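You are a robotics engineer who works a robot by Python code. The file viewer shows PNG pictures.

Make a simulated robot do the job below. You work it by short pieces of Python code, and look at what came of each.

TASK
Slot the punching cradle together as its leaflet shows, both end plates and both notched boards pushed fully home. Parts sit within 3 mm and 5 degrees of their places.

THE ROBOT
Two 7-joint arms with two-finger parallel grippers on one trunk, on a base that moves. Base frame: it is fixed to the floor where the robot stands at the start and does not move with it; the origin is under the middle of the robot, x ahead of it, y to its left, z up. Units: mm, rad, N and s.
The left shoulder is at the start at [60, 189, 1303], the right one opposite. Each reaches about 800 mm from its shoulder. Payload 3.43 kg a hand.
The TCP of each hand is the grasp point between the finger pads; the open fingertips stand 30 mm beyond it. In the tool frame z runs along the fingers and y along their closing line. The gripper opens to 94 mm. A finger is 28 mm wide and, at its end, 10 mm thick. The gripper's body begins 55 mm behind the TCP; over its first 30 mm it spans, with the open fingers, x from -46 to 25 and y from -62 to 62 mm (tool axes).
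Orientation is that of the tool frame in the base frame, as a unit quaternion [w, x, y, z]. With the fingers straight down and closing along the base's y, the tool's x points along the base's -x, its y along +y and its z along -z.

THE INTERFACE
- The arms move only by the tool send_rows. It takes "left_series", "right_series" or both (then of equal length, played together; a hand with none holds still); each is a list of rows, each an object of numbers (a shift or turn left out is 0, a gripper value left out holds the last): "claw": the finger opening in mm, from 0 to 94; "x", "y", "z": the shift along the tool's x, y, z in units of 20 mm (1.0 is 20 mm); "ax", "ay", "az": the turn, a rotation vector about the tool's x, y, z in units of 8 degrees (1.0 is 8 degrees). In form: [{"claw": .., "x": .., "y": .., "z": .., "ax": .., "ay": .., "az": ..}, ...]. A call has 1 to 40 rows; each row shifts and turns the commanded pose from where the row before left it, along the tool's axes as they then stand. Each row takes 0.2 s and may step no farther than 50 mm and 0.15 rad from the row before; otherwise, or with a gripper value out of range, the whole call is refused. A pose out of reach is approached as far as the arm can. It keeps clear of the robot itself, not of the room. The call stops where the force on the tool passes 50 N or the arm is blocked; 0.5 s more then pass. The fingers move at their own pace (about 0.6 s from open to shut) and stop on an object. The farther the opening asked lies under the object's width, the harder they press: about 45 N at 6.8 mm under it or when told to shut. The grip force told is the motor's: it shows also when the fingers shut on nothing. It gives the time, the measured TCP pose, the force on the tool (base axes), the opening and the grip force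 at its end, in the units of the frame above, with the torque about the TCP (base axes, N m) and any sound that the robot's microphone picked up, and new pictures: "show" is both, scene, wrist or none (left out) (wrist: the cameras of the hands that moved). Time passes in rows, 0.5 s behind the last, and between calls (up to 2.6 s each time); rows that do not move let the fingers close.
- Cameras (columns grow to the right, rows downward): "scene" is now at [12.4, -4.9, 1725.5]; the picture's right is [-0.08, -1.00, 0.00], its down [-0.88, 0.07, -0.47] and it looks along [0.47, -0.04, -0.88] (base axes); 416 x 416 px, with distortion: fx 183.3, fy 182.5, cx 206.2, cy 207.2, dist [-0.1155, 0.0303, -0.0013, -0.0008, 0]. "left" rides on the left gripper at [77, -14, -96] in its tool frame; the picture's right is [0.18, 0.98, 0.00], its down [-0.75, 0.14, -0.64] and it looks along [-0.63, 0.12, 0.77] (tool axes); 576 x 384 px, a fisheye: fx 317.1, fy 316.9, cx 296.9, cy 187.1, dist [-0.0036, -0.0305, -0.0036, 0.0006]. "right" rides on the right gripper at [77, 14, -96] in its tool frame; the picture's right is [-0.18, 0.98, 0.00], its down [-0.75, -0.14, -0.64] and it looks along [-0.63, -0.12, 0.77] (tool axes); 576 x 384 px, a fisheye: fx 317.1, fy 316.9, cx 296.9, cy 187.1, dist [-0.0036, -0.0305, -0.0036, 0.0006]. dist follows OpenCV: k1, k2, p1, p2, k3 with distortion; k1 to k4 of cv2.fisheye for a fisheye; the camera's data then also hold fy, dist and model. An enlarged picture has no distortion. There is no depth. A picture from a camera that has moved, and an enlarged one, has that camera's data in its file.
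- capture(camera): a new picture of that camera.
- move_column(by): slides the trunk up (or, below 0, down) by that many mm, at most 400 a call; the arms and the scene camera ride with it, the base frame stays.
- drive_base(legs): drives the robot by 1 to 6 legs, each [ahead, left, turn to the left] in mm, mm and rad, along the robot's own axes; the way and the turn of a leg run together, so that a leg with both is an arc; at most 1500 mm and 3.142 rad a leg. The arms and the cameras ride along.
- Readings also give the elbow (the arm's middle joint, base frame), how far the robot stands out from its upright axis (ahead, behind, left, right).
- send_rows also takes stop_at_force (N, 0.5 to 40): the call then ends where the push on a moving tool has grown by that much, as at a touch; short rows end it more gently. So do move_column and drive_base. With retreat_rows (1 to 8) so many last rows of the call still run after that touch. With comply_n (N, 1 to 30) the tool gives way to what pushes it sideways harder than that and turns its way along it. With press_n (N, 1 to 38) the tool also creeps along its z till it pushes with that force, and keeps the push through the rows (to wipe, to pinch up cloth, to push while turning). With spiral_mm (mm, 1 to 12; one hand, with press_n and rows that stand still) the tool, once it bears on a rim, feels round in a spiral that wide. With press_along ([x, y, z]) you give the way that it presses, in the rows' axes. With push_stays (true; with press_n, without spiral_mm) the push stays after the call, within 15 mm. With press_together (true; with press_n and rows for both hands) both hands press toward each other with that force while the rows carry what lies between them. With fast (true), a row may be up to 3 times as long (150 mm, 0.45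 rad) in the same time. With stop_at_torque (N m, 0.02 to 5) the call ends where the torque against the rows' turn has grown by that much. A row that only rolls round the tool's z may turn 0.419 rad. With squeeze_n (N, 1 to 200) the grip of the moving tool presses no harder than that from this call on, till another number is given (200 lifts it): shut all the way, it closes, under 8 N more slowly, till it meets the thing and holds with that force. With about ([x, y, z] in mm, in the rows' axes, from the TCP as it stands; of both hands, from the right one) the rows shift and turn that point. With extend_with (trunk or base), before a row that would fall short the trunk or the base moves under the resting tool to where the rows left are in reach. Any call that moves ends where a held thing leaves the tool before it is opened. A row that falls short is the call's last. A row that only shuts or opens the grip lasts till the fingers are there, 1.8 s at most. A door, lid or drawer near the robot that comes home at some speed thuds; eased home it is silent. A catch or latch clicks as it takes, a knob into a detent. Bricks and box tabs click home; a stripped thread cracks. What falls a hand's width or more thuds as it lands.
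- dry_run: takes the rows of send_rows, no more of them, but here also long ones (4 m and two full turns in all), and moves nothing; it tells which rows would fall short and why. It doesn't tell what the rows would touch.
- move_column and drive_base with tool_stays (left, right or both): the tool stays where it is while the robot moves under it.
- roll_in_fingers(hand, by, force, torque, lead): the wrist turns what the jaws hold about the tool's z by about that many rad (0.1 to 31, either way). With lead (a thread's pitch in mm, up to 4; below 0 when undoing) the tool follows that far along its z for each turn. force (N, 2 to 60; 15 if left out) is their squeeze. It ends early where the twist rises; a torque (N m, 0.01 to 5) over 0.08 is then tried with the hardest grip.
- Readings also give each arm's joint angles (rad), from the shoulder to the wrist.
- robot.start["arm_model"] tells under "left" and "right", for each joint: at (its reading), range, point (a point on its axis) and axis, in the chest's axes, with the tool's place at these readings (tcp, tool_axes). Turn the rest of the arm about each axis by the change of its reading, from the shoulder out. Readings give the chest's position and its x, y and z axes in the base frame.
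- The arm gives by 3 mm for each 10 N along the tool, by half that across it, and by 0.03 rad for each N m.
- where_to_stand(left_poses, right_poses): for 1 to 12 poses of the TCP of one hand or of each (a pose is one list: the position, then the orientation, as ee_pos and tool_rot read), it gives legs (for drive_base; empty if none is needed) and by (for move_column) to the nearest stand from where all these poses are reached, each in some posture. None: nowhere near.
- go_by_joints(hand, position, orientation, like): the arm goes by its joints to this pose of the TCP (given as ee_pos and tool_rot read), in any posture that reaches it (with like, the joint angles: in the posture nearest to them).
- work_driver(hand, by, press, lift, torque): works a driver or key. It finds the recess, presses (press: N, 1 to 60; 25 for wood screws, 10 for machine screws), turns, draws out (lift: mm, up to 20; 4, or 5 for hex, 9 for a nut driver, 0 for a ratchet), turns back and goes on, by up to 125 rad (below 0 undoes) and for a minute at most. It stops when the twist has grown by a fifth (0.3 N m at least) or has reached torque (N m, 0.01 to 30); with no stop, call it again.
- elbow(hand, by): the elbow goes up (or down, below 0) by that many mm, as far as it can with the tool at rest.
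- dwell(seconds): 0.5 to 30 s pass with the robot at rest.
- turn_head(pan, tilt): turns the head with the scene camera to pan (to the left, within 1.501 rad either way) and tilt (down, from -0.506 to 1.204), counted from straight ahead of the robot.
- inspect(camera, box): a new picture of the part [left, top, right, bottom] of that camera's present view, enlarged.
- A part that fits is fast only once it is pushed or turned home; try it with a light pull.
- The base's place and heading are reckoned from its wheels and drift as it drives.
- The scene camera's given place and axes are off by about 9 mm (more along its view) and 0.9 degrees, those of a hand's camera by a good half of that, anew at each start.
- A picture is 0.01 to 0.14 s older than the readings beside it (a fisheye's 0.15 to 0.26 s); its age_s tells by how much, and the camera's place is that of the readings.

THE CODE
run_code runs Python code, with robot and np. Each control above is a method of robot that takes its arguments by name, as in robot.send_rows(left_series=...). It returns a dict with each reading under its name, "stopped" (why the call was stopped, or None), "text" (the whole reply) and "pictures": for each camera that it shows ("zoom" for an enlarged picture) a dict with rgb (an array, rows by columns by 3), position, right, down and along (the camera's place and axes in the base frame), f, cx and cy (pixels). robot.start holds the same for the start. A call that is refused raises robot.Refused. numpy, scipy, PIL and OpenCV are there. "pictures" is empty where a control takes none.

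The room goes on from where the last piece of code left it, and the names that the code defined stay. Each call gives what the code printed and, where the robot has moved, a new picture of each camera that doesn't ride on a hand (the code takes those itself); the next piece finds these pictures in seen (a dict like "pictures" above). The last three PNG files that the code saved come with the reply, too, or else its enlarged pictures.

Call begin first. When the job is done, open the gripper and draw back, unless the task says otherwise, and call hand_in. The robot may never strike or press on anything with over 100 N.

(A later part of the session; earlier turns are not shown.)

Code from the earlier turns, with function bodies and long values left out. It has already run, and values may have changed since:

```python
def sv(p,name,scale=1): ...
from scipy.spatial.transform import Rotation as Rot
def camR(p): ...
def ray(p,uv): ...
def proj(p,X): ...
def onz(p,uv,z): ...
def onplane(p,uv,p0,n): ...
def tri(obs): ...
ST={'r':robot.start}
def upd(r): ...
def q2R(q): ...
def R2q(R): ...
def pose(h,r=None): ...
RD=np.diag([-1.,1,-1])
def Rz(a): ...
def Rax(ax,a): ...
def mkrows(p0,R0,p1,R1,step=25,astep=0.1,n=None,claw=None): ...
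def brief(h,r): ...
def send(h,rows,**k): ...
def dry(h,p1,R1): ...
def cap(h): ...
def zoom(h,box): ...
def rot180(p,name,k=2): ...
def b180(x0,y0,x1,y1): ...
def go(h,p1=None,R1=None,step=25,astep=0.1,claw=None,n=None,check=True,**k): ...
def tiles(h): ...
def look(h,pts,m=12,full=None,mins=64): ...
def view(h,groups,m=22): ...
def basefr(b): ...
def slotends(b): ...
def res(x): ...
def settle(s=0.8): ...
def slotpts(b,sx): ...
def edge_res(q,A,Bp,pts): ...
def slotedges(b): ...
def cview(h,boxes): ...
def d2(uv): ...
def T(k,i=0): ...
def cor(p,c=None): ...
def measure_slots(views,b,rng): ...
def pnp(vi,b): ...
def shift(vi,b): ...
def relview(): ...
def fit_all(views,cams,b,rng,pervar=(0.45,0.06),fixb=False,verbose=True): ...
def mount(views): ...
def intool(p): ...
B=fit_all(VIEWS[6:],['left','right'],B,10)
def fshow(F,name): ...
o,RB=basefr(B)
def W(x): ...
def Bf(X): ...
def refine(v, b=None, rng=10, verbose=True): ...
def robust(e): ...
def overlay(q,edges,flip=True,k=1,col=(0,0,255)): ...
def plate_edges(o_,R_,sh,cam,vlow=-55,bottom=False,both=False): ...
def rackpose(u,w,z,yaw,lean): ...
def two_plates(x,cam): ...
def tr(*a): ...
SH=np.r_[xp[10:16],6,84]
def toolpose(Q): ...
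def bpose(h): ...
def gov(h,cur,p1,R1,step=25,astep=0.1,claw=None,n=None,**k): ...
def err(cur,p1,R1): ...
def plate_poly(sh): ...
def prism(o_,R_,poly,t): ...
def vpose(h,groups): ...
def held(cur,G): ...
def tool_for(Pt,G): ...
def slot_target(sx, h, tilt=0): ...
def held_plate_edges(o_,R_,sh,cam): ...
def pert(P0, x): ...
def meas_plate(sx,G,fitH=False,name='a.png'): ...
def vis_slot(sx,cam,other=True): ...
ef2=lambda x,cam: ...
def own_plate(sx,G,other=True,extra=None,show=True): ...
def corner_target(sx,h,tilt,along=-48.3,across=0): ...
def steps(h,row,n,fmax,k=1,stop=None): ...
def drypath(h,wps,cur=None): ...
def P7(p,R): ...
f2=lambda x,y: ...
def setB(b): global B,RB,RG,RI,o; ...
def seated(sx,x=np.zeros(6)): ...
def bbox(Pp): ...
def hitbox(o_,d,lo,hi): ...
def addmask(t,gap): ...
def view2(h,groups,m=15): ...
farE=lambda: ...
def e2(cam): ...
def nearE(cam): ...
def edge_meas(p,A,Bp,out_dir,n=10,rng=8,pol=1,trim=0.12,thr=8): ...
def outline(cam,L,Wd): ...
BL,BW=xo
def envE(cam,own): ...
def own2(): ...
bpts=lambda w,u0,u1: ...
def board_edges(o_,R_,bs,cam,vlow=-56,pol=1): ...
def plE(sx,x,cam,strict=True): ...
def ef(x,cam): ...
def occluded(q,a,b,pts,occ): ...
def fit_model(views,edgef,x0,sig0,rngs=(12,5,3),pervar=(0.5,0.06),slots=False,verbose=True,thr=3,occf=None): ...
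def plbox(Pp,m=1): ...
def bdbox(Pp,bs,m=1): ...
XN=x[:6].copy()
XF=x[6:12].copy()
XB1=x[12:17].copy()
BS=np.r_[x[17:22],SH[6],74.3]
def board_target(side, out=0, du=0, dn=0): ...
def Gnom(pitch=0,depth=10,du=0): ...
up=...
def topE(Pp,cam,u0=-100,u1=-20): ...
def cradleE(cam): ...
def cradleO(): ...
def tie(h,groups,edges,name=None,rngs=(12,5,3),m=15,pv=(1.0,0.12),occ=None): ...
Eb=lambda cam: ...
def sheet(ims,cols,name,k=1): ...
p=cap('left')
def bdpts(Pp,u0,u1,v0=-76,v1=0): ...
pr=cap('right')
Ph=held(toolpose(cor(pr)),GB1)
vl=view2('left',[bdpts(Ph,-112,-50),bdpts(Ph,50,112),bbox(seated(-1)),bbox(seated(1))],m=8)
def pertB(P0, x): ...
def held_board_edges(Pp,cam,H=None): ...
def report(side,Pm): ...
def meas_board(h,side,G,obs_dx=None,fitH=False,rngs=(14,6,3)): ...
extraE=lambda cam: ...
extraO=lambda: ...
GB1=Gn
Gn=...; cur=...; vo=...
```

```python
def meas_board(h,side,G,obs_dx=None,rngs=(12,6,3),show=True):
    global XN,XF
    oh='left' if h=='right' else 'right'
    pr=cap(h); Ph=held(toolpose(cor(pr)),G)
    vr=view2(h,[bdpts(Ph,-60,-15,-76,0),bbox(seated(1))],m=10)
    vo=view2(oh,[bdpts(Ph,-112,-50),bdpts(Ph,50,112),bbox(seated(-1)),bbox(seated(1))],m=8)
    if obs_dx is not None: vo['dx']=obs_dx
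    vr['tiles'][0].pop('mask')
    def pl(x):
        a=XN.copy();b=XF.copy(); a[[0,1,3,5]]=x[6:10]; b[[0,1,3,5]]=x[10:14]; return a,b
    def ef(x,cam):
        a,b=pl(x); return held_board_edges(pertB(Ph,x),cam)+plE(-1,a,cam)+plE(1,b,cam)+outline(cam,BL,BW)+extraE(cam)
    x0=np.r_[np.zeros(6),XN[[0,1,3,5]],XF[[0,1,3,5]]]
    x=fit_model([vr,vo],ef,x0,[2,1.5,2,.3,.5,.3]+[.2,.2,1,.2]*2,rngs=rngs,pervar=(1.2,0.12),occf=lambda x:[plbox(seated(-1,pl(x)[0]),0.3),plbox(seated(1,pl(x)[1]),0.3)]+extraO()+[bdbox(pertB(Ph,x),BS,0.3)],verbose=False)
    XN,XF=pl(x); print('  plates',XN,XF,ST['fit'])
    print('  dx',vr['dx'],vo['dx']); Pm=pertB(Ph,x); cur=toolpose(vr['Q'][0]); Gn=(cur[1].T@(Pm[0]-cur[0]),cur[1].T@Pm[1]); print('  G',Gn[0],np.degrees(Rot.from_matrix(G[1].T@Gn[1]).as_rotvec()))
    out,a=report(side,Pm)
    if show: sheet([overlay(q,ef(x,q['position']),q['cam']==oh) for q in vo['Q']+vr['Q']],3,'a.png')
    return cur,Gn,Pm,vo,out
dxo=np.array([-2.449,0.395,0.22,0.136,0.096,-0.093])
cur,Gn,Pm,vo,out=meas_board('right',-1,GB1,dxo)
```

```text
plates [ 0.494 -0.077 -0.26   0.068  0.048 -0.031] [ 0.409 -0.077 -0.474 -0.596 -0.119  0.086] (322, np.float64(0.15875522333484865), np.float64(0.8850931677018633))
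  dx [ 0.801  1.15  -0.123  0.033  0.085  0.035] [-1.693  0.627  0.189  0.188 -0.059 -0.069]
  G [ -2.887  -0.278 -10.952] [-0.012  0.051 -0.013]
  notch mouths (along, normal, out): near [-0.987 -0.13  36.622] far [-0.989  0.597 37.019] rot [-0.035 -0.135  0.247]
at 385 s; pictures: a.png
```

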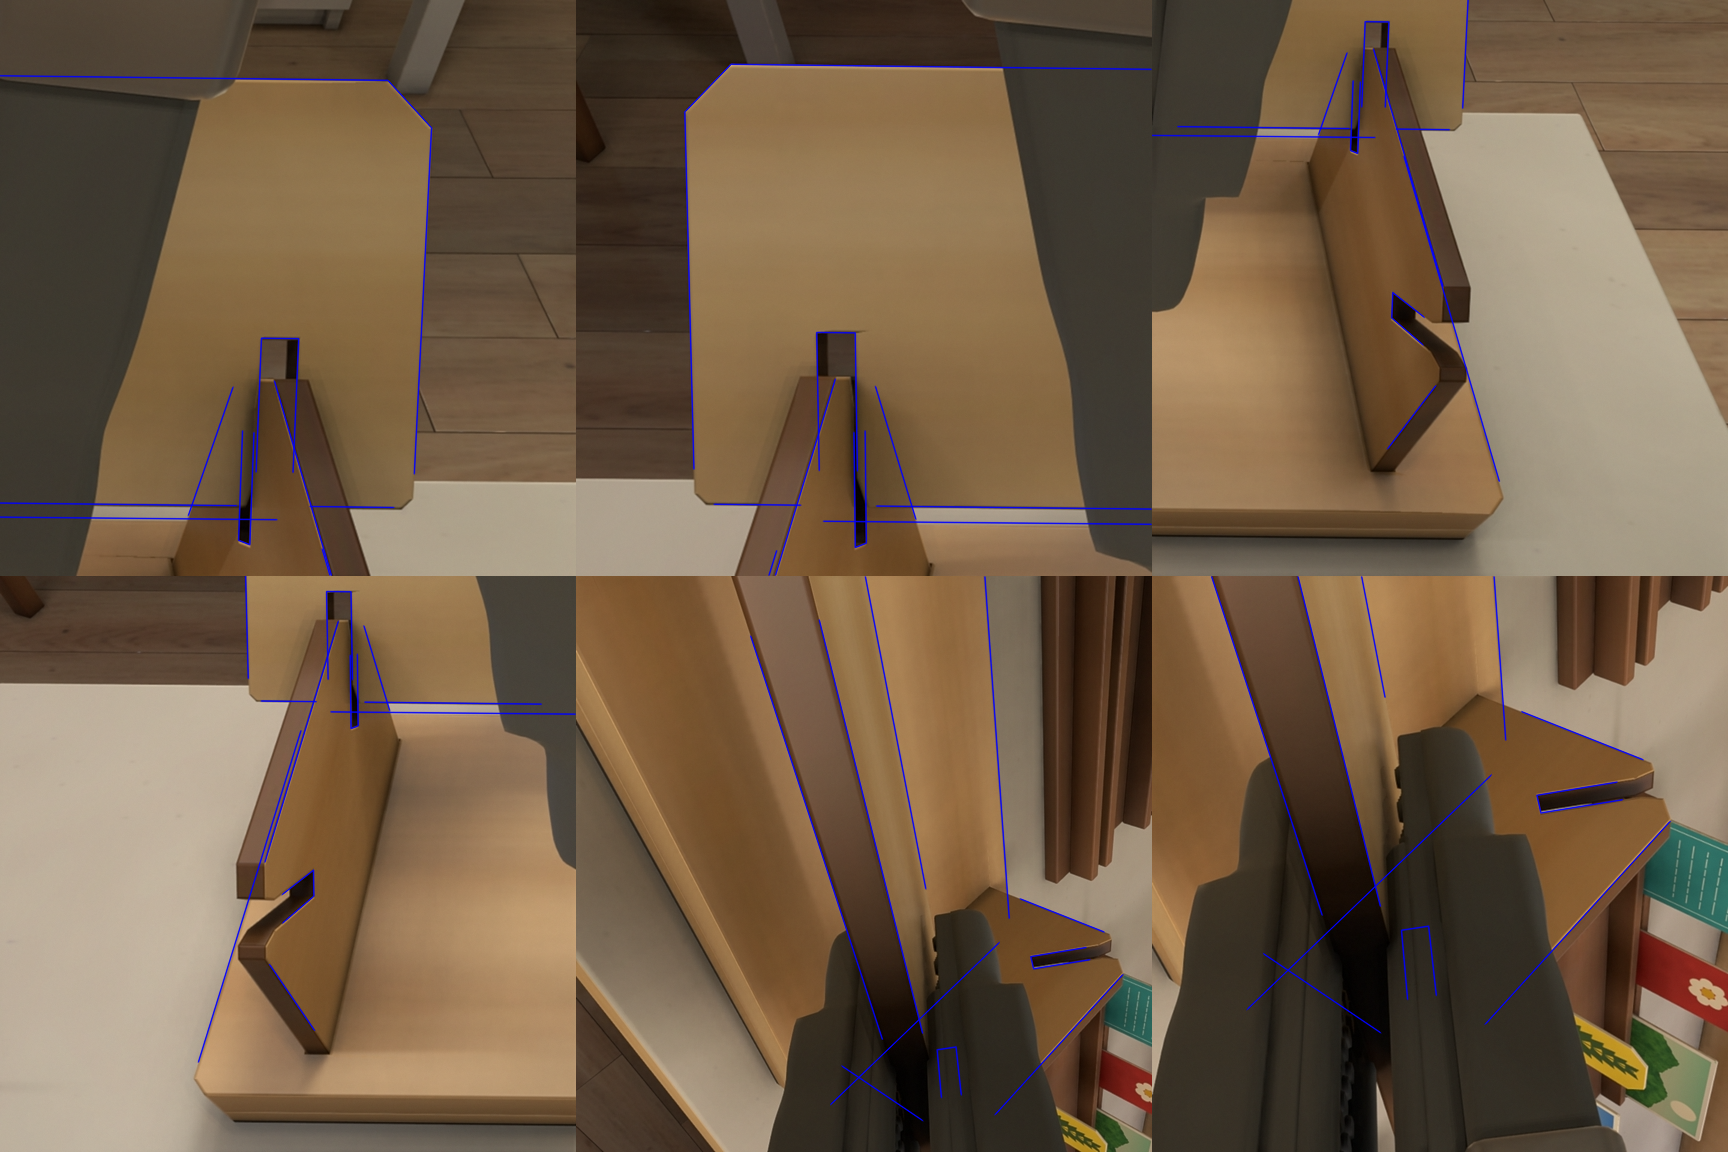

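```python
r=gov('right',cur,*tool_for(board_target(-1,24),GB1),step=1.5,stop_at_force=6); r2=settle(); print(r2['right_force'],r2['right_ft_torque'])
cur,Gn,Pm,vo,out=meas_board('right',-1,GB1,vo['dx'])
```

```text
right t 386.8 pos [ 541.4 -111.5  926.6] z [ 0.076  0.72  -0.69 ] yaw 2.14 F [0.0, -0.1, -0.2] T [-0.04, -0.02, -0.05] gap 9.6 gf 45.1 stopped None
[0.2, -0.7, -1.3] [-0.01, -0.01, -0.04]
  plates [ 0.681  0.054 -0.26   0.036  0.048 -0.166] [ 0.822 -0.185 -0.474  0.102 -0.119 -0.033] (274, np.float64(0.13392629474831863), np.float64(0.9343065693430657))
  dx [1.023 0.788 1.363 0.122 0.068 0.044] [-0.875  0.645  0.058  0.173 -0.199 -0.12 ]
  G [ -2.491  -0.229 -11.083] [-0.036  0.08   0.025]
  notch mouths (along, normal, out): near [-0.107  0.785 25.319] far [-0.11   0.645 24.384] rot [ 0.073  0.317 -0.048]
at 388 s; pictures: scene, a.png
```

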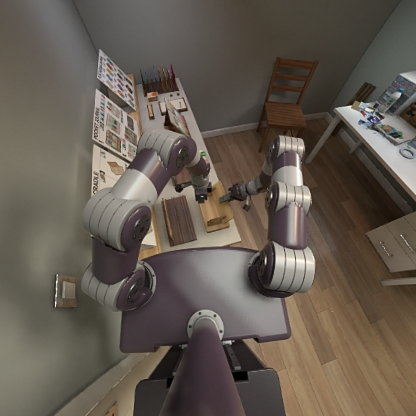

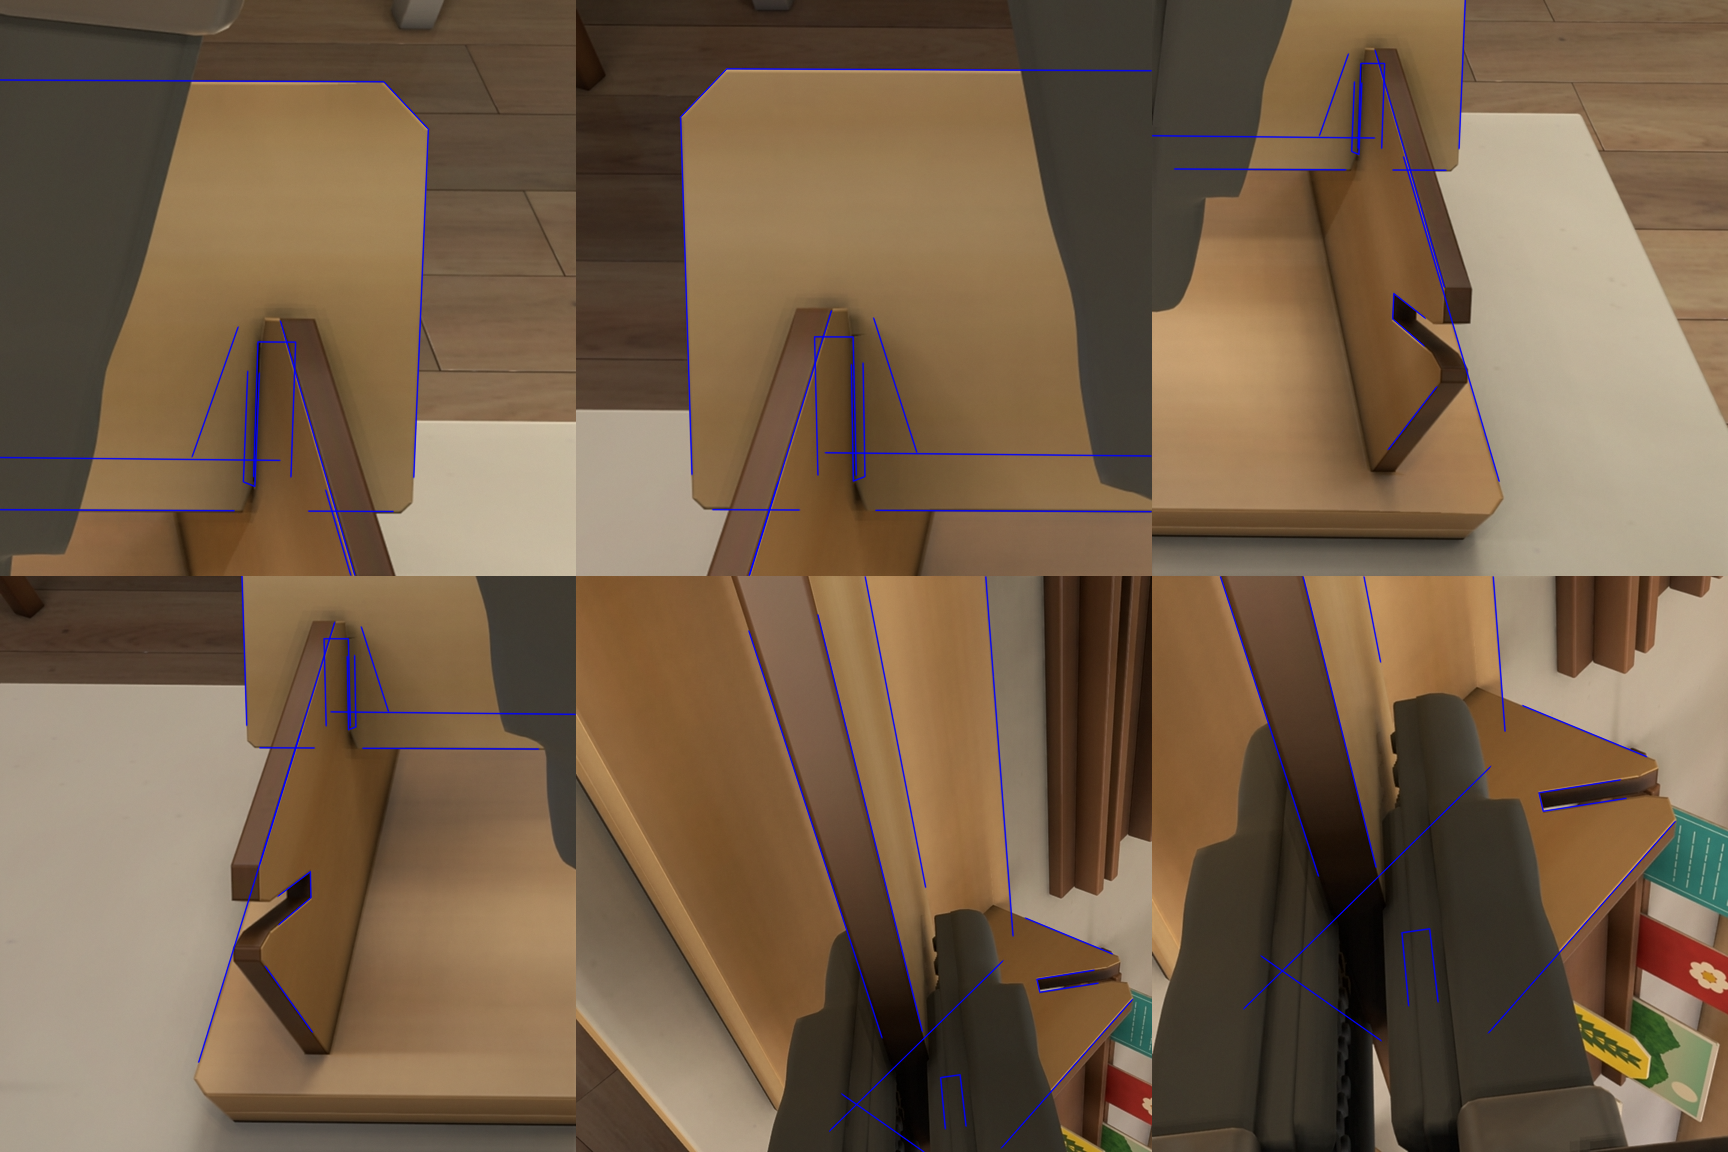

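```python
def rowdir(G,mm,dn=0,du=0): d=G[1]@np.array([du,dn,-mm])/20; return dict(x=float(d[0]),y=float(d[1]),z=float(d[2]))
def bsteps(h,G,mm,n,fmax,side,dn=0,du=0):
    Rb=board_target(side,0)[1]; T0=tool_for(board_target(side,0),G)
    for i in range(n):
        r=upd(robot.send_rows(**{h+'_series':[rowdir(G,mm,dn,du)]+[{},{},{},{}]},stop_at_force=12))
        p,R=pose(h); F=np.array(r.get(h+'_mean force',r[h+'_force'])); Tq=np.array(r[h+'_ft_torque'])
        snd=[l for l in r['text'].split('\n') if any(w in l for w in('sound','click','thud','heard','crack'))]
        print(i,(Rb.T@(p-T0[0])).round(1),'F',(Rb.T@F).round(1),'T',(Rb.T@Tq).round(2),r[h+'_finger_gap'],r['stopped'],snd)
        if r['stopped'] or np.linalg.norm(F)>fmax: break
    return r
r=bsteps('right',GB1,2,14,7,-1)
cur,Gn,Pm,vo,out=meas_board('right',-1,GB1,vo['dx'])
```

```text
0 [ 1.6 -0.3 23.1] F [ 0.2 -0.3 -0.5] T [0.   0.01 0.  ] 9.6 None []
1 [ 0.7 -0.9 20.5] F [-0.2 -0.5 -0.6] T [-0.04 -0.02  0.03] 9.6 None []
2 [ 2.2 -1.5 19.3] F [-0.  -0.4 -0.3] T [-0.01 -0.01  0.01] 9.6 None []
3 [ 1.7  0.8 16.4] F [ 0.  -0.5 -0.5] T [-0.    0.    0.01] 9.6 None []
4 [ 2.  -0.2 15.3] F [-0.2 -0.3 -0.6] T [-0.01  0.02  0.04] 9.6 None []
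5 [ 2.2  0.4 13.3] F [ 0.1 -0.5 -0.5] T [-0.04  0.03  0.  ] 9.6 None []
6 [ 2.5  0.5 12.3] F [ 0.1  0.1 -0.2] T [-0.01  0.03  0.05] 9.6 None []
7 [ 1.5 -0.2  7.1] F [ 0.2 -0.4 -0.5] T [-0.02 -0.02  0.03] 9.6 None []
8 [0.8 0.6 6.7] F [-0.3 -0.6 -0.4] T [-0.02  0.    0.01] 9.6 None []
9 [0.9 0.  4.5] F [ 0.2 -0.4 -0.7] T [-0.02  0.02  0.  ] 9.6 None []
10 [2.1 0.1 2.6] F [-0.  -0.9 -0.8] T [-0.   -0.01  0.01] 9.6 None []
11 [ 2.1  0.2 -0.4] F [-0.1 -0.5 -0.5] T [-0.01 -0.03  0.01] 9.6 None []
12 [ 2.6 -0.  -0.7] F [-0.1  0.   3.3] T [-0.02 -0.2   0.05] 9.6 None []
13 [ 1.5 -1.4  0.1] F [-0.3  2.   9.9] T [ 0.05 -0.06  0.04] 9.6 None []
  plates [ 0.722  0.427 -0.26   0.298  0.048 -0.33 ] [ 1.042 -0.371 -0.474  0.374 -0.119  0.214] (292, np.float64(0.176216508074316), np.float64(0.8698630136986302))
  dx [ 1.356 -1.022 -0.971  0.059 -0.07  -0.035] [-2.065 -0.099 -0.275 -0.046  0.045 -0.143]
  G [ -3.095  -0.27  -11.076] [ 0.074  0.083 -0.017]
  notch mouths (along, normal, out): near [0.456 0.901 0.274] far [ 0.456  0.644 -0.038] rot [ 0.19   0.106 -0.088]
at 404 s; pictures: scene, a.png
```

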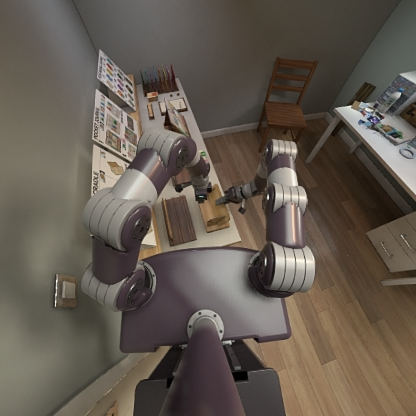

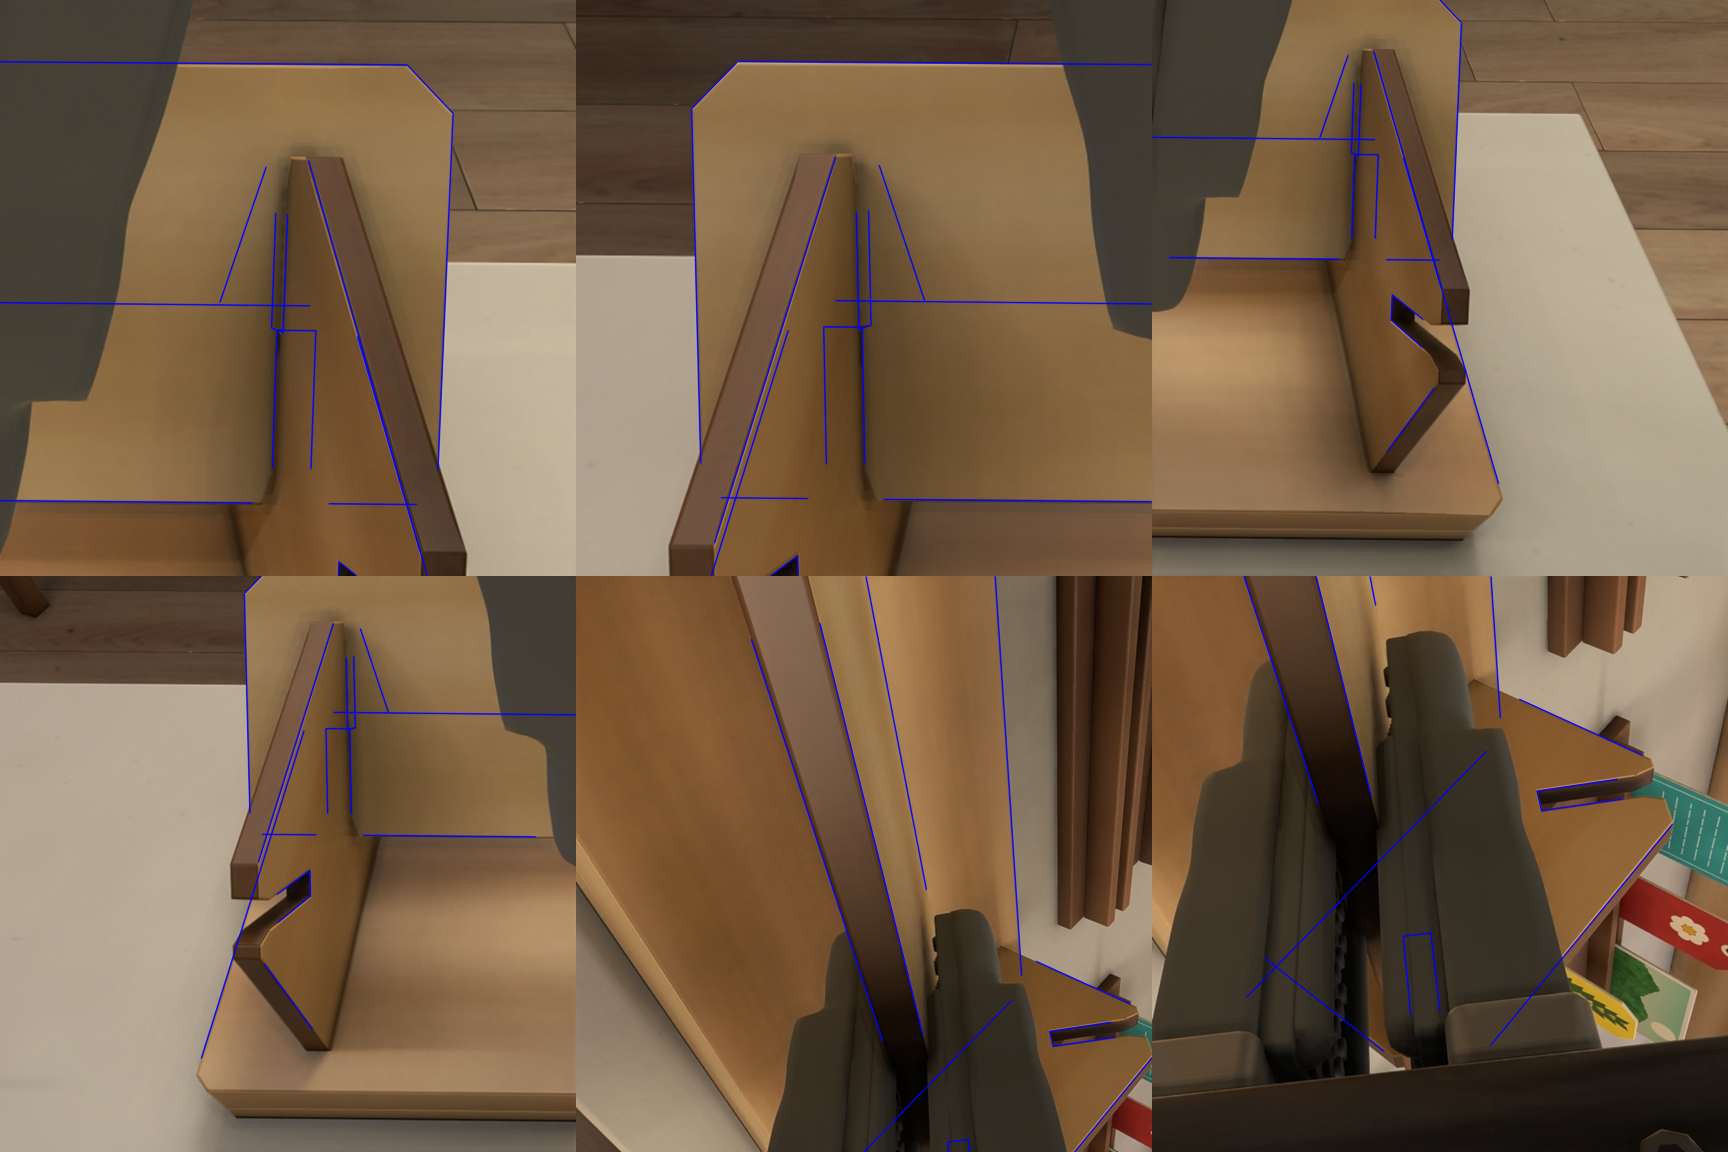

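```python
r=bsteps('right',GB1,-1.5,1,20,-1)
send('right',[dict(claw=26)]); settle(0.5)
r=send('right',[rowdir(GB1,-8)]*8,stop_at_force=5); settle()
vo=view2('left',[bdpts(board_target(-1),-112,-50),bdpts(board_target(-1),50,112),bbox(seated(-1)),bbox(seated(1))],m=8); vo['dx']=dxo
def fit_final(views,sides,verbose=True,rngs=(10,5,3),fitB=False):
    global XN,XF
    B1=B.copy()
    def ef(x,cam):
        E=plE(-1,x[:6],cam)+plE(1,x[6:12],cam)+outline(cam,BL,BW)
        for i,s_ in enumerate(sides): E+=held_board_edges(pertB(board_target(s_),x[12+6*i:18+6*i]),cam)
        return E
    def oc(x): return [plbox(seated(-1,x[:6]),0.3),plbox(seated(1,x[6:12]),0.3)]+[bdbox(pertB(board_target(s_),x[12+6*i:18+6*i]),BS,0.3) for i,s_ in enumerate(sides)]
    x0=np.r_[XN,XF,np.zeros(6*len(sides))]
    x=fit_model(views,ef,x0,[.4,.3,.7,1,.3,.3]*2+[1,.7,2,.7,1,.3]*len(sides),rngs=rngs,pervar=(1.2,0.12),occf=oc,verbose=False)
    XN,XF=x[:6].copy(),x[6:12].copy(); print('plates',XN,XF,ST['fit'],[v['dx'] for v in views])
    PB=[pertB(board_target(s_),x[12+6*i:18+6*i]) for i,s_ in enumerate(sides)]
    for s_,Pp in zip(sides,PB): report(s_,Pp)
    sheet([overlay(q,ef(x,q['position'])) for v in views for q in v['Q']],4,'a.png')
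    return PB
PBR=fit_final([vo],[-1])[0]
```

```text
0 [ 1.5 -1.3  0. ] F [-0.4  0.   8.1] T [-0.02 -0.03 -0.06] 9.6 None []
right t 406.6 pos [538.5 -94.1 907.8] z [ 0.079  0.719 -0.691] yaw 2.0 F [0.3, -0.2, 0.2] T [0.01, 0.01, 0.0] gap 26.5 gf 0.0 stopped None
right t 410.4 pos [ 547.1 -137.9  950.7] z [ 0.079  0.719 -0.691] yaw 2.0 F [-0.2, 0.5, 0.5] T [0.0, 0.01, -0.01] gap 26.5 gf 0.1 stopped None
plates [ 1.009 -0.033  0.015 -0.233  0.242  0.021] [ 0.731 -0.917 -1.13  -0.114 -0.301  0.351] (205, np.float64(0.23379296220422766), np.float64(0.9121951219512195)) [array([-2.263, -0.072, -0.394,  0.002, -0.024,  0.1  ])]
  notch mouths (along, normal, out): near [ 0.088  0.328 -0.106] far [ 0.086 -0.389  0.175] rot [-0.401 -0.095 -0.244]
at 411 s; pictures: scene, a.png
```

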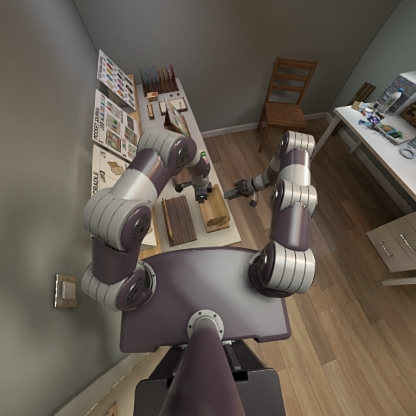

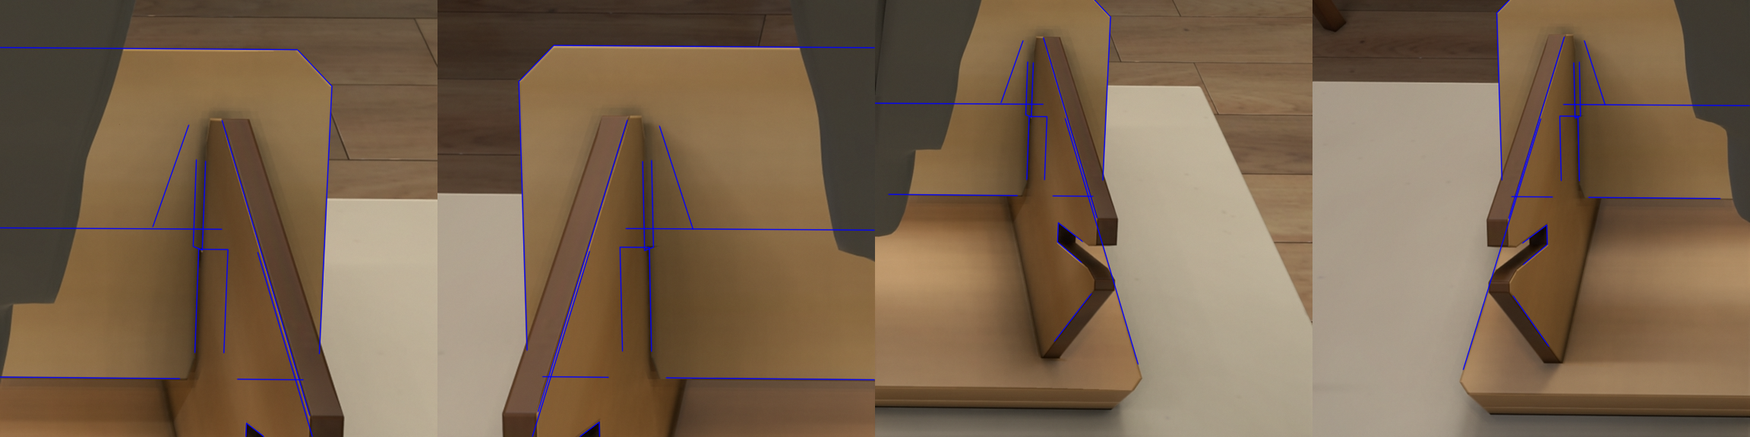

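```python
XN=np.array([0.6,0,-0.26,0,0.05,-0.1]); XF=np.array([0.6,0,-0.47,0,-0.1,0.1])
go('right',W([0,-170,190]),None)
go('right',W([0,-170,190]),RB@Rax([0,1,0],-12)@RD,astep=0.07); print(ST['r']['right_joint angles'])
go('left',W([0,90,175]),RB@Rz(-10)@RD,astep=0.13)
go('left',W([0,90,175]),RB@Rz(80)@RD,astep=0.13); settle()
B2V=[view2('left',[bpts(239,-115,-50),bpts(239,50,115),W([[-115,62,0],[-60,62,0],[-85,20,70]]),W([[115,62,0],[60,62,0],[85,20,70]])],m=8)]
go('left',W([-20,150,175]),RB@Rz(35)@RD,claw=94); settle()
B2V.append(view2('left',[bpts(239,50,115),bpts(239,-40,30)],m=8))
go('left',W([10,150,175]),RB@Rz(130)@RD,astep=0.13); settle()
B2V.append(view2('left',[bpts(239,-115,-50),bpts(239,-30,40)],m=8))
ef=lambda x,cam: board_edges(*rackpose(*x[:5]),np.r_[x[5:10],BS[5:]],cam)
x=fit_model(B2V,ef,np.r_[XB1+[0,50,0,0,0],BS[:5]],[2,2,.3,.3,1,.5,.5,.5,.3,1],rngs=(16,8,4,3),pervar=(0.8,0.1)); print(BS,[v['dx'] for v in B2V])
sheet([overlay(q,ef(x,q['position'])) for v in B2V for q in v['Q']],4,'a.png')
```

```text
right t 413.2 pos [ 558.4 -212.6 1032.7] z [ 0.079  0.72  -0.69 ] yaw 1.99 F [-1.3, -0.1, -0.7] T [0.02, 0.0, 0.04] gap 26.5 gf 0.1 stopped None
right t 416.0 pos [ 560.2 -217.2 1035.8] z [ 0.204  0.038 -0.978] yaw 10.97 F [-0.1, -0.6, 0.2] T [0.01, 0.0, 0.03] gap 26.5 gf 0.0 stopped None
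[0.166, 0.949, -0.164, 2.058, -2.515, -0.12, 2.166]
left t 418.9 pos [ 513.3   38.  1017.1] z [-0.     0.006 -1.   ] yaw 1.15 F [0.0, -0.4, 0.2] T [0.0, 0.02, 0.03] gap 7.0 gf 0.2 stopped None
left t 421.8 pos [ 511.6   41.5 1018.6] z [ 0. -0. -1.] yaw 91.05 F [-0.6, 0.0, -0.5] T [-0.01, 0.02, 0.0] gap 7.0 gf 0.1 stopped None
left t 424.6 pos [ 478.6   96.5 1020.1] z [ 0.008 -0.008 -1.   ] yaw 45.9 F [-0.2, -0.1, 0.2] T [-0.03, 0.0, -0.02] gap 93.8 gf 0.1 stopped None
left t 428.4 pos [ 509.1   99.1 1017.2] z [-0.009  0.003 -1.   ] yaw 140.74 F [0.0, 0.1, -0.8] T [-0.02, 0.0, 0.01] gap 93.8 gf 0.1 stopped None
x [  1.042 238.724  59.357  -0.036  -0.009 109.262   8.023  84.458   3.258  44.487] 
sd [0.529 0.612 0.282 0.065 0.1   0.241 0.06  0.192 0.021 0.142] n 107 med 0.093 inl 0.98
[109.31    7.98   84.455   3.28   44.706   5.883  74.4  ] [array([ 0.09 ,  0.381, -0.261,  0.019, -0.043, -0.089]), array([-0.305,  0.032, -0.767,  0.005, -0.023,  0.061]), array([-0.348, -0.366,  0.899, -0.009, -0.008, -0.023])]
at 429 s; pictures: scene, a.png
```

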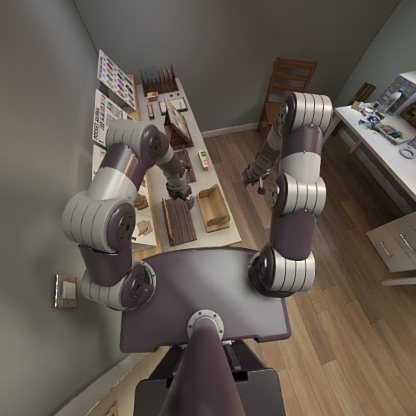

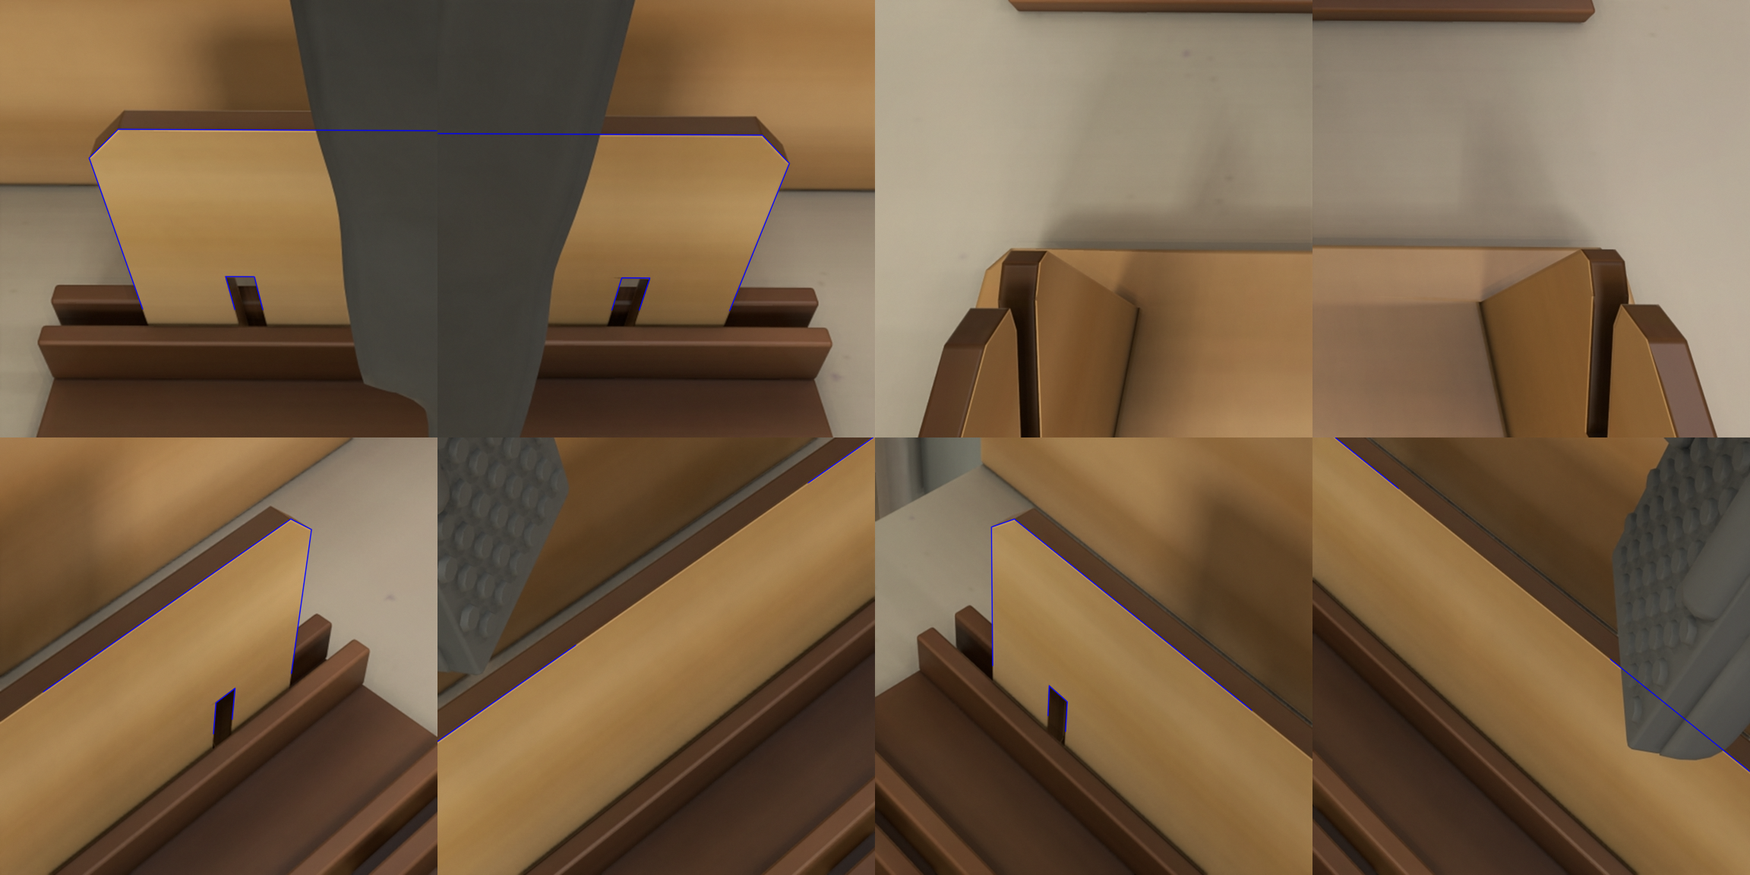

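```python
XB2=x[:5].copy(); PB2=rackpose(*XB2)
Gl=Gnom(10,12); pgl,Rgl=tool_for(PB2,Gl)
drypath('left',[(W([0,170,160]),RB@Rz(60)@RD),(pgl+[0,0,90],Rgl),(pgl,Rgl),(pgl+[0,0,90],Rgl),tool_for((W([0,150,165]),RB),Gl),tool_for(board_target(1,85),Gl),tool_for(board_target(1,40),Gl),tool_for(board_target(1,-4),Gl)])
go('left',W([0,170,160]),RB@Rz(60)@RD,astep=0.13,claw=32)
go('left',pgl+[0,0,95],Rgl)
gov('left',bpose('left'),pgl+[0,0,60],Rgl,stop_at_force=8); settle()
gl=[W([[-70,239,60],[10,239,60],[-70,239,10]]),W([[60,239,60],[110,239,60],[110,239,20]])]
def El(cam): return topE(PB2,cam)+topE(PB2,cam,20,100)
cur,v=tie('left',gl,El,'a.png',occ=[]); err(cur,pgl,Rgl); sv(v['full'],'b.png',2)
```

```text
waypoint rows [4, 8, 10, 12, 14, 17, 18, 19]
every row is in reach
left t 431.5 pos [ 496.8  119.8 1004.4] z [-0.002  0.003 -1.   ] yaw 71.2 F [0.4, 0.4, 0.7] T [0.0, -0.03, -0.02] gap 31.5 gf 0.0 stopped None
left t 434.3 pos [483.3 185.6 986.6] z [ 0.171  0.028 -0.985] yaw 10.73 F [-0.4, -0.9, 0.3] T [0.0, -0.02, 0.0] gap 31.5 gf 0.1 stopped None
left t 436.3 pos [483.  185.2 949.9] z [ 0.168  0.038 -0.985] yaw 10.8 F [0.3, 0.1, 0.4] T [0.0, 0.01, -0.03] gap 31.5 gf 0.1 stopped None
  tie dx [-1.89  -0.422 -0.098  0.048 -0.077  0.001] (37, np.float64(0.14638478738804428), np.float64(0.8108108108108109))
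  off (tool axes) mm [-10.121  -1.784 -58.483] deg [-0.17   0.016  0.123]
at 437 s; pictures: scene, a.png, b.png
```

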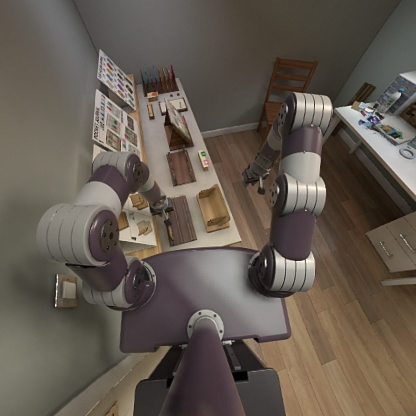

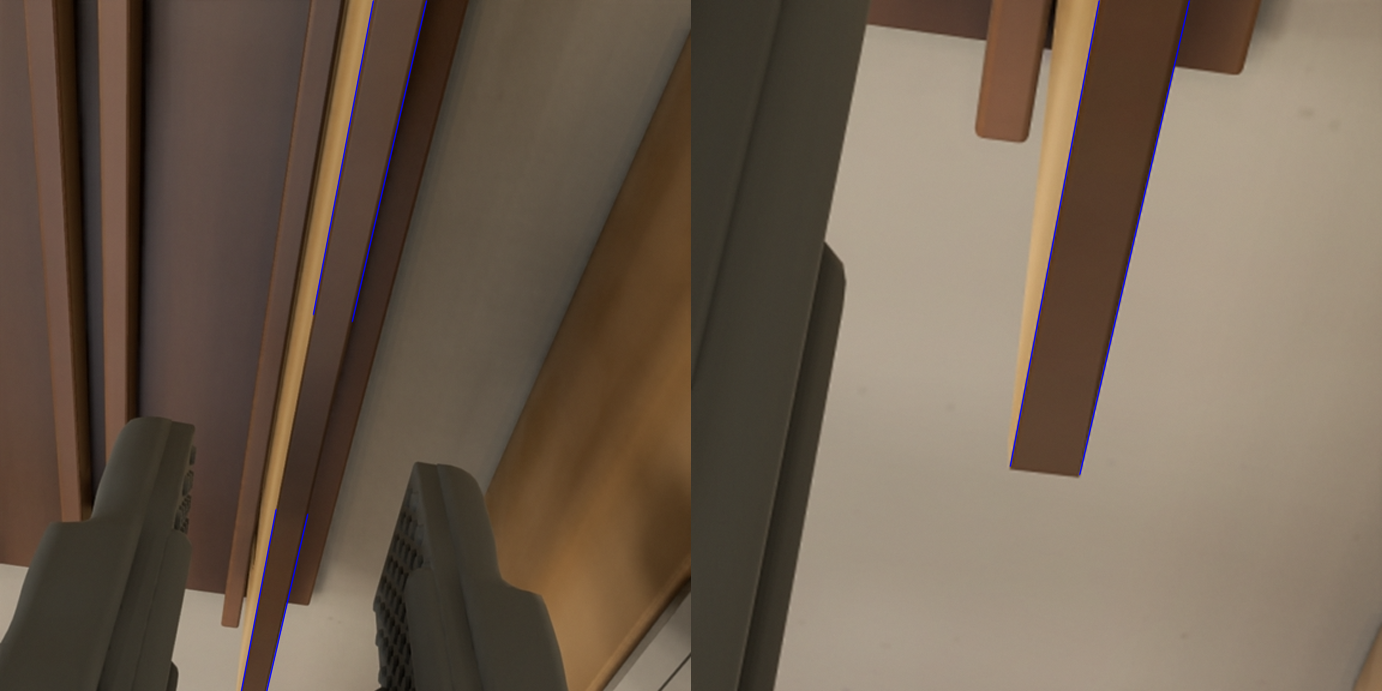

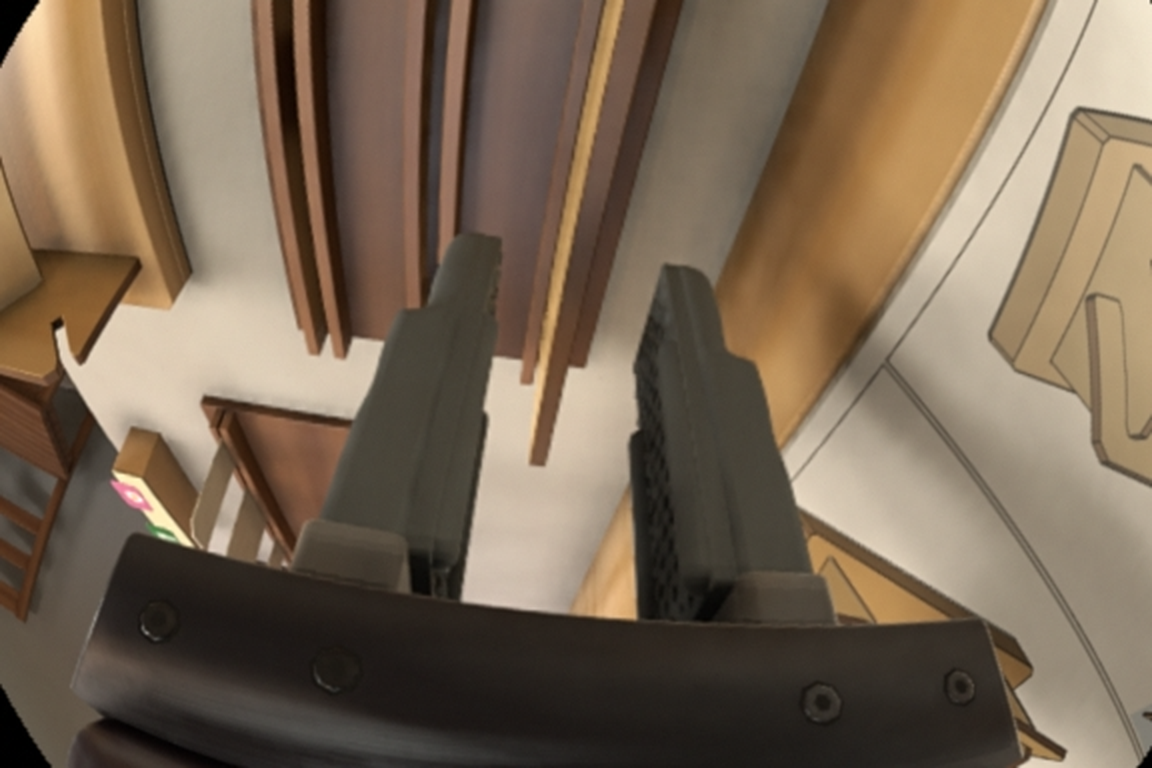

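```python
r=gov('left',cur,pgl,Rgl,step=12,stop_at_force=6); settle()
gl=[W([[-70,239,60],[10,239,60],[-50,239,10]])]
El=lambda cam: topE(PB2,cam,-70,-25)+topE(PB2,cam,-25,30)
cur,v=tie('left',gl,El,'a.png',occ=[],rngs=(20,6,3)); d,a=err(cur,pgl,Rgl)
```

```text
left t 439.9 pos [485.3 188.5 890.8] z [ 0.169  0.036 -0.985] yaw 10.81 F [1.0, -0.2, 0.1] T [0.0, 0.05, -0.02] gap 31.5 gf 0.0 stopped None
  tie dx [-1.132 -1.235  0.765 -0.099  0.088 -0.126] (39, np.float64(0.1275107837659078), np.float64(1.0))
  off (tool axes) mm [0.437 0.017 0.304] deg [-0.149 -0.104  0.019]
at 441 s; pictures: scene, a.png
```

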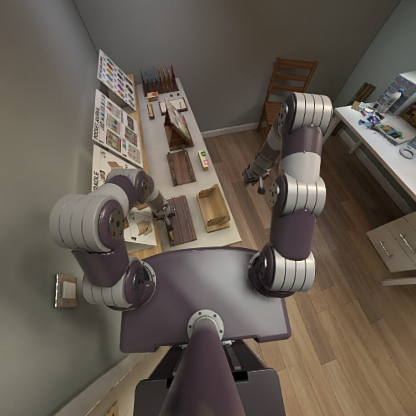

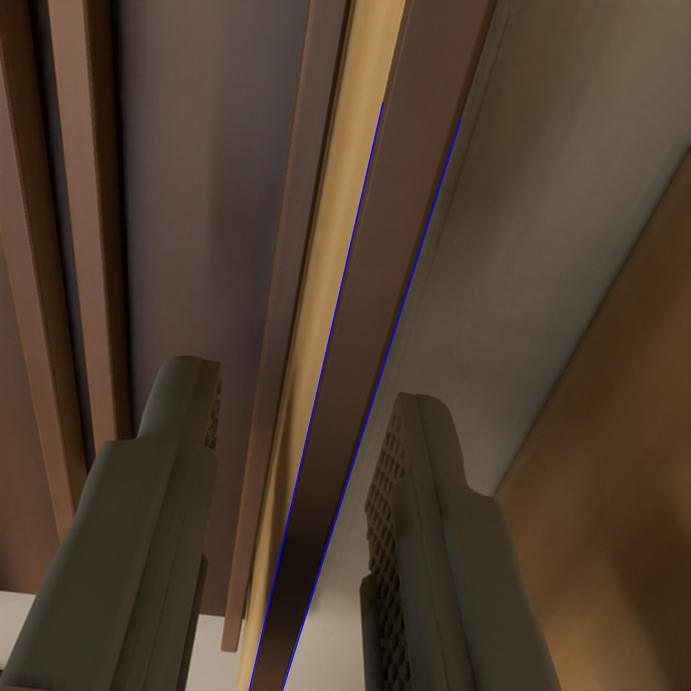

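```python
send('left',[dict(claw=14)]); send('left',[dict(claw=0)]); settle()
cur,v=tie('left',gl,El,occ=[]); err(cur,pgl,Rgl); print(ST['r']['left_force'],ST['r']['left_finger_gap'])
GB2=(cur[1].T@(PB2[0]-cur[0]),cur[1].T@PB2[1]); print(GB2)
gov('left',cur,cur[0]+[0,0,30],cur[1],step=8,stop_at_force=12)
go('left',*tool_for(up(PB2,95),GB2),step=20)
go('left',*tool_for((W([0,150,165]),RB),GB2),step=20)
go('left',*tool_for(board_target(1,85),GB2),step=15,astep=0.07); settle()
print(ST['r']['left_joint angles'],ST['r']['left_elbow'])
sv(cap('left'),'a.png',2)
drypath('right',[(W([0,-120,180]),RB@Rz(10)@RD),(W([0,-60,165]),RB@Rz(100)@RD)])
```

```text
left t 441.3 pos [485.5 188.3 891. ] z [ 0.169  0.028 -0.985] yaw 10.85 F [-0.6, 1.2, -0.9] T [-0.02, -0.01, 0.02] gap 13.4 gf 0.0 stopped None
left t 441.9 pos [485.4 188.2 890.9] z [ 0.169  0.028 -0.985] yaw 10.96 F [-1.6, 1.2, 1.3] T [0.02, -0.17, 0.02] gap 9.7 gf 44.7 stopped None
  tie dx [-0.248 -1.235  0.973 -0.006  0.032 -0.042] (17, np.float64(0.0754077776152442), np.float64(0.8823529411764706))
  off (tool axes) mm [-0.477  0.09   2.53 ] deg [ 0.19   0.017 -0.082]
[0.2, 0.1, 1.0] 9.7
(array([ -1.603,  -0.14 , -14.348]), array([[-0.985, -0.001, -0.173],
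       [-0.001,  1.   , -0.004],
       [ 0.173, -0.003, -0.985]]))
left t 444.3 pos [485.4 187.1 921. ] z [ 0.169  0.028 -0.985] yaw 10.85 F [1.0, 0.6, 0.3] T [0.01, 0.02, 0.0] gap 9.7 gf 44.4 stopped None
left t 445.6 pos [484.  186.5 985.8] z [ 0.167  0.028 -0.985] yaw 10.85 F [0.0, 0.0, -0.5] T [0.01, 0.01, 0.01] gap 9.7 gf 44.8 stopped None
left t 447.0 pos [498.3  98.8 993.2] z [ 0.173  0.033 -0.984] yaw 10.94 F [-0.3, -0.3, -0.6] T [0.0, -0.01, 0.01] gap 9.7 gf 45.6 stopped None
left t 449.7 pos [510.7  58.1 965. ] z [ 0.304 -0.652 -0.695] yaw 18.26 F [-0.9, 0.1, -0.5] T [0.01, -0.01, -0.02] gap 9.7 gf 45.0 stopped None
[-0.082, 0.883, 0.653, 1.665, -0.997, -0.834, 1.33] [425.5, 191.9, 1381.7]
waypoint rows [1, 6]
right hand would fall short: row 1, 2, 3, 4, 5, 6 (row 1: joint 5 at its end (1 is at the shoulder); short by 36.0 mm and 0.192 rad; another posture of the arm reaches the last pose; with extend_with the robot looks for a place from which the rows are in reach)
at 450 s; pictures: scene, a.png
```

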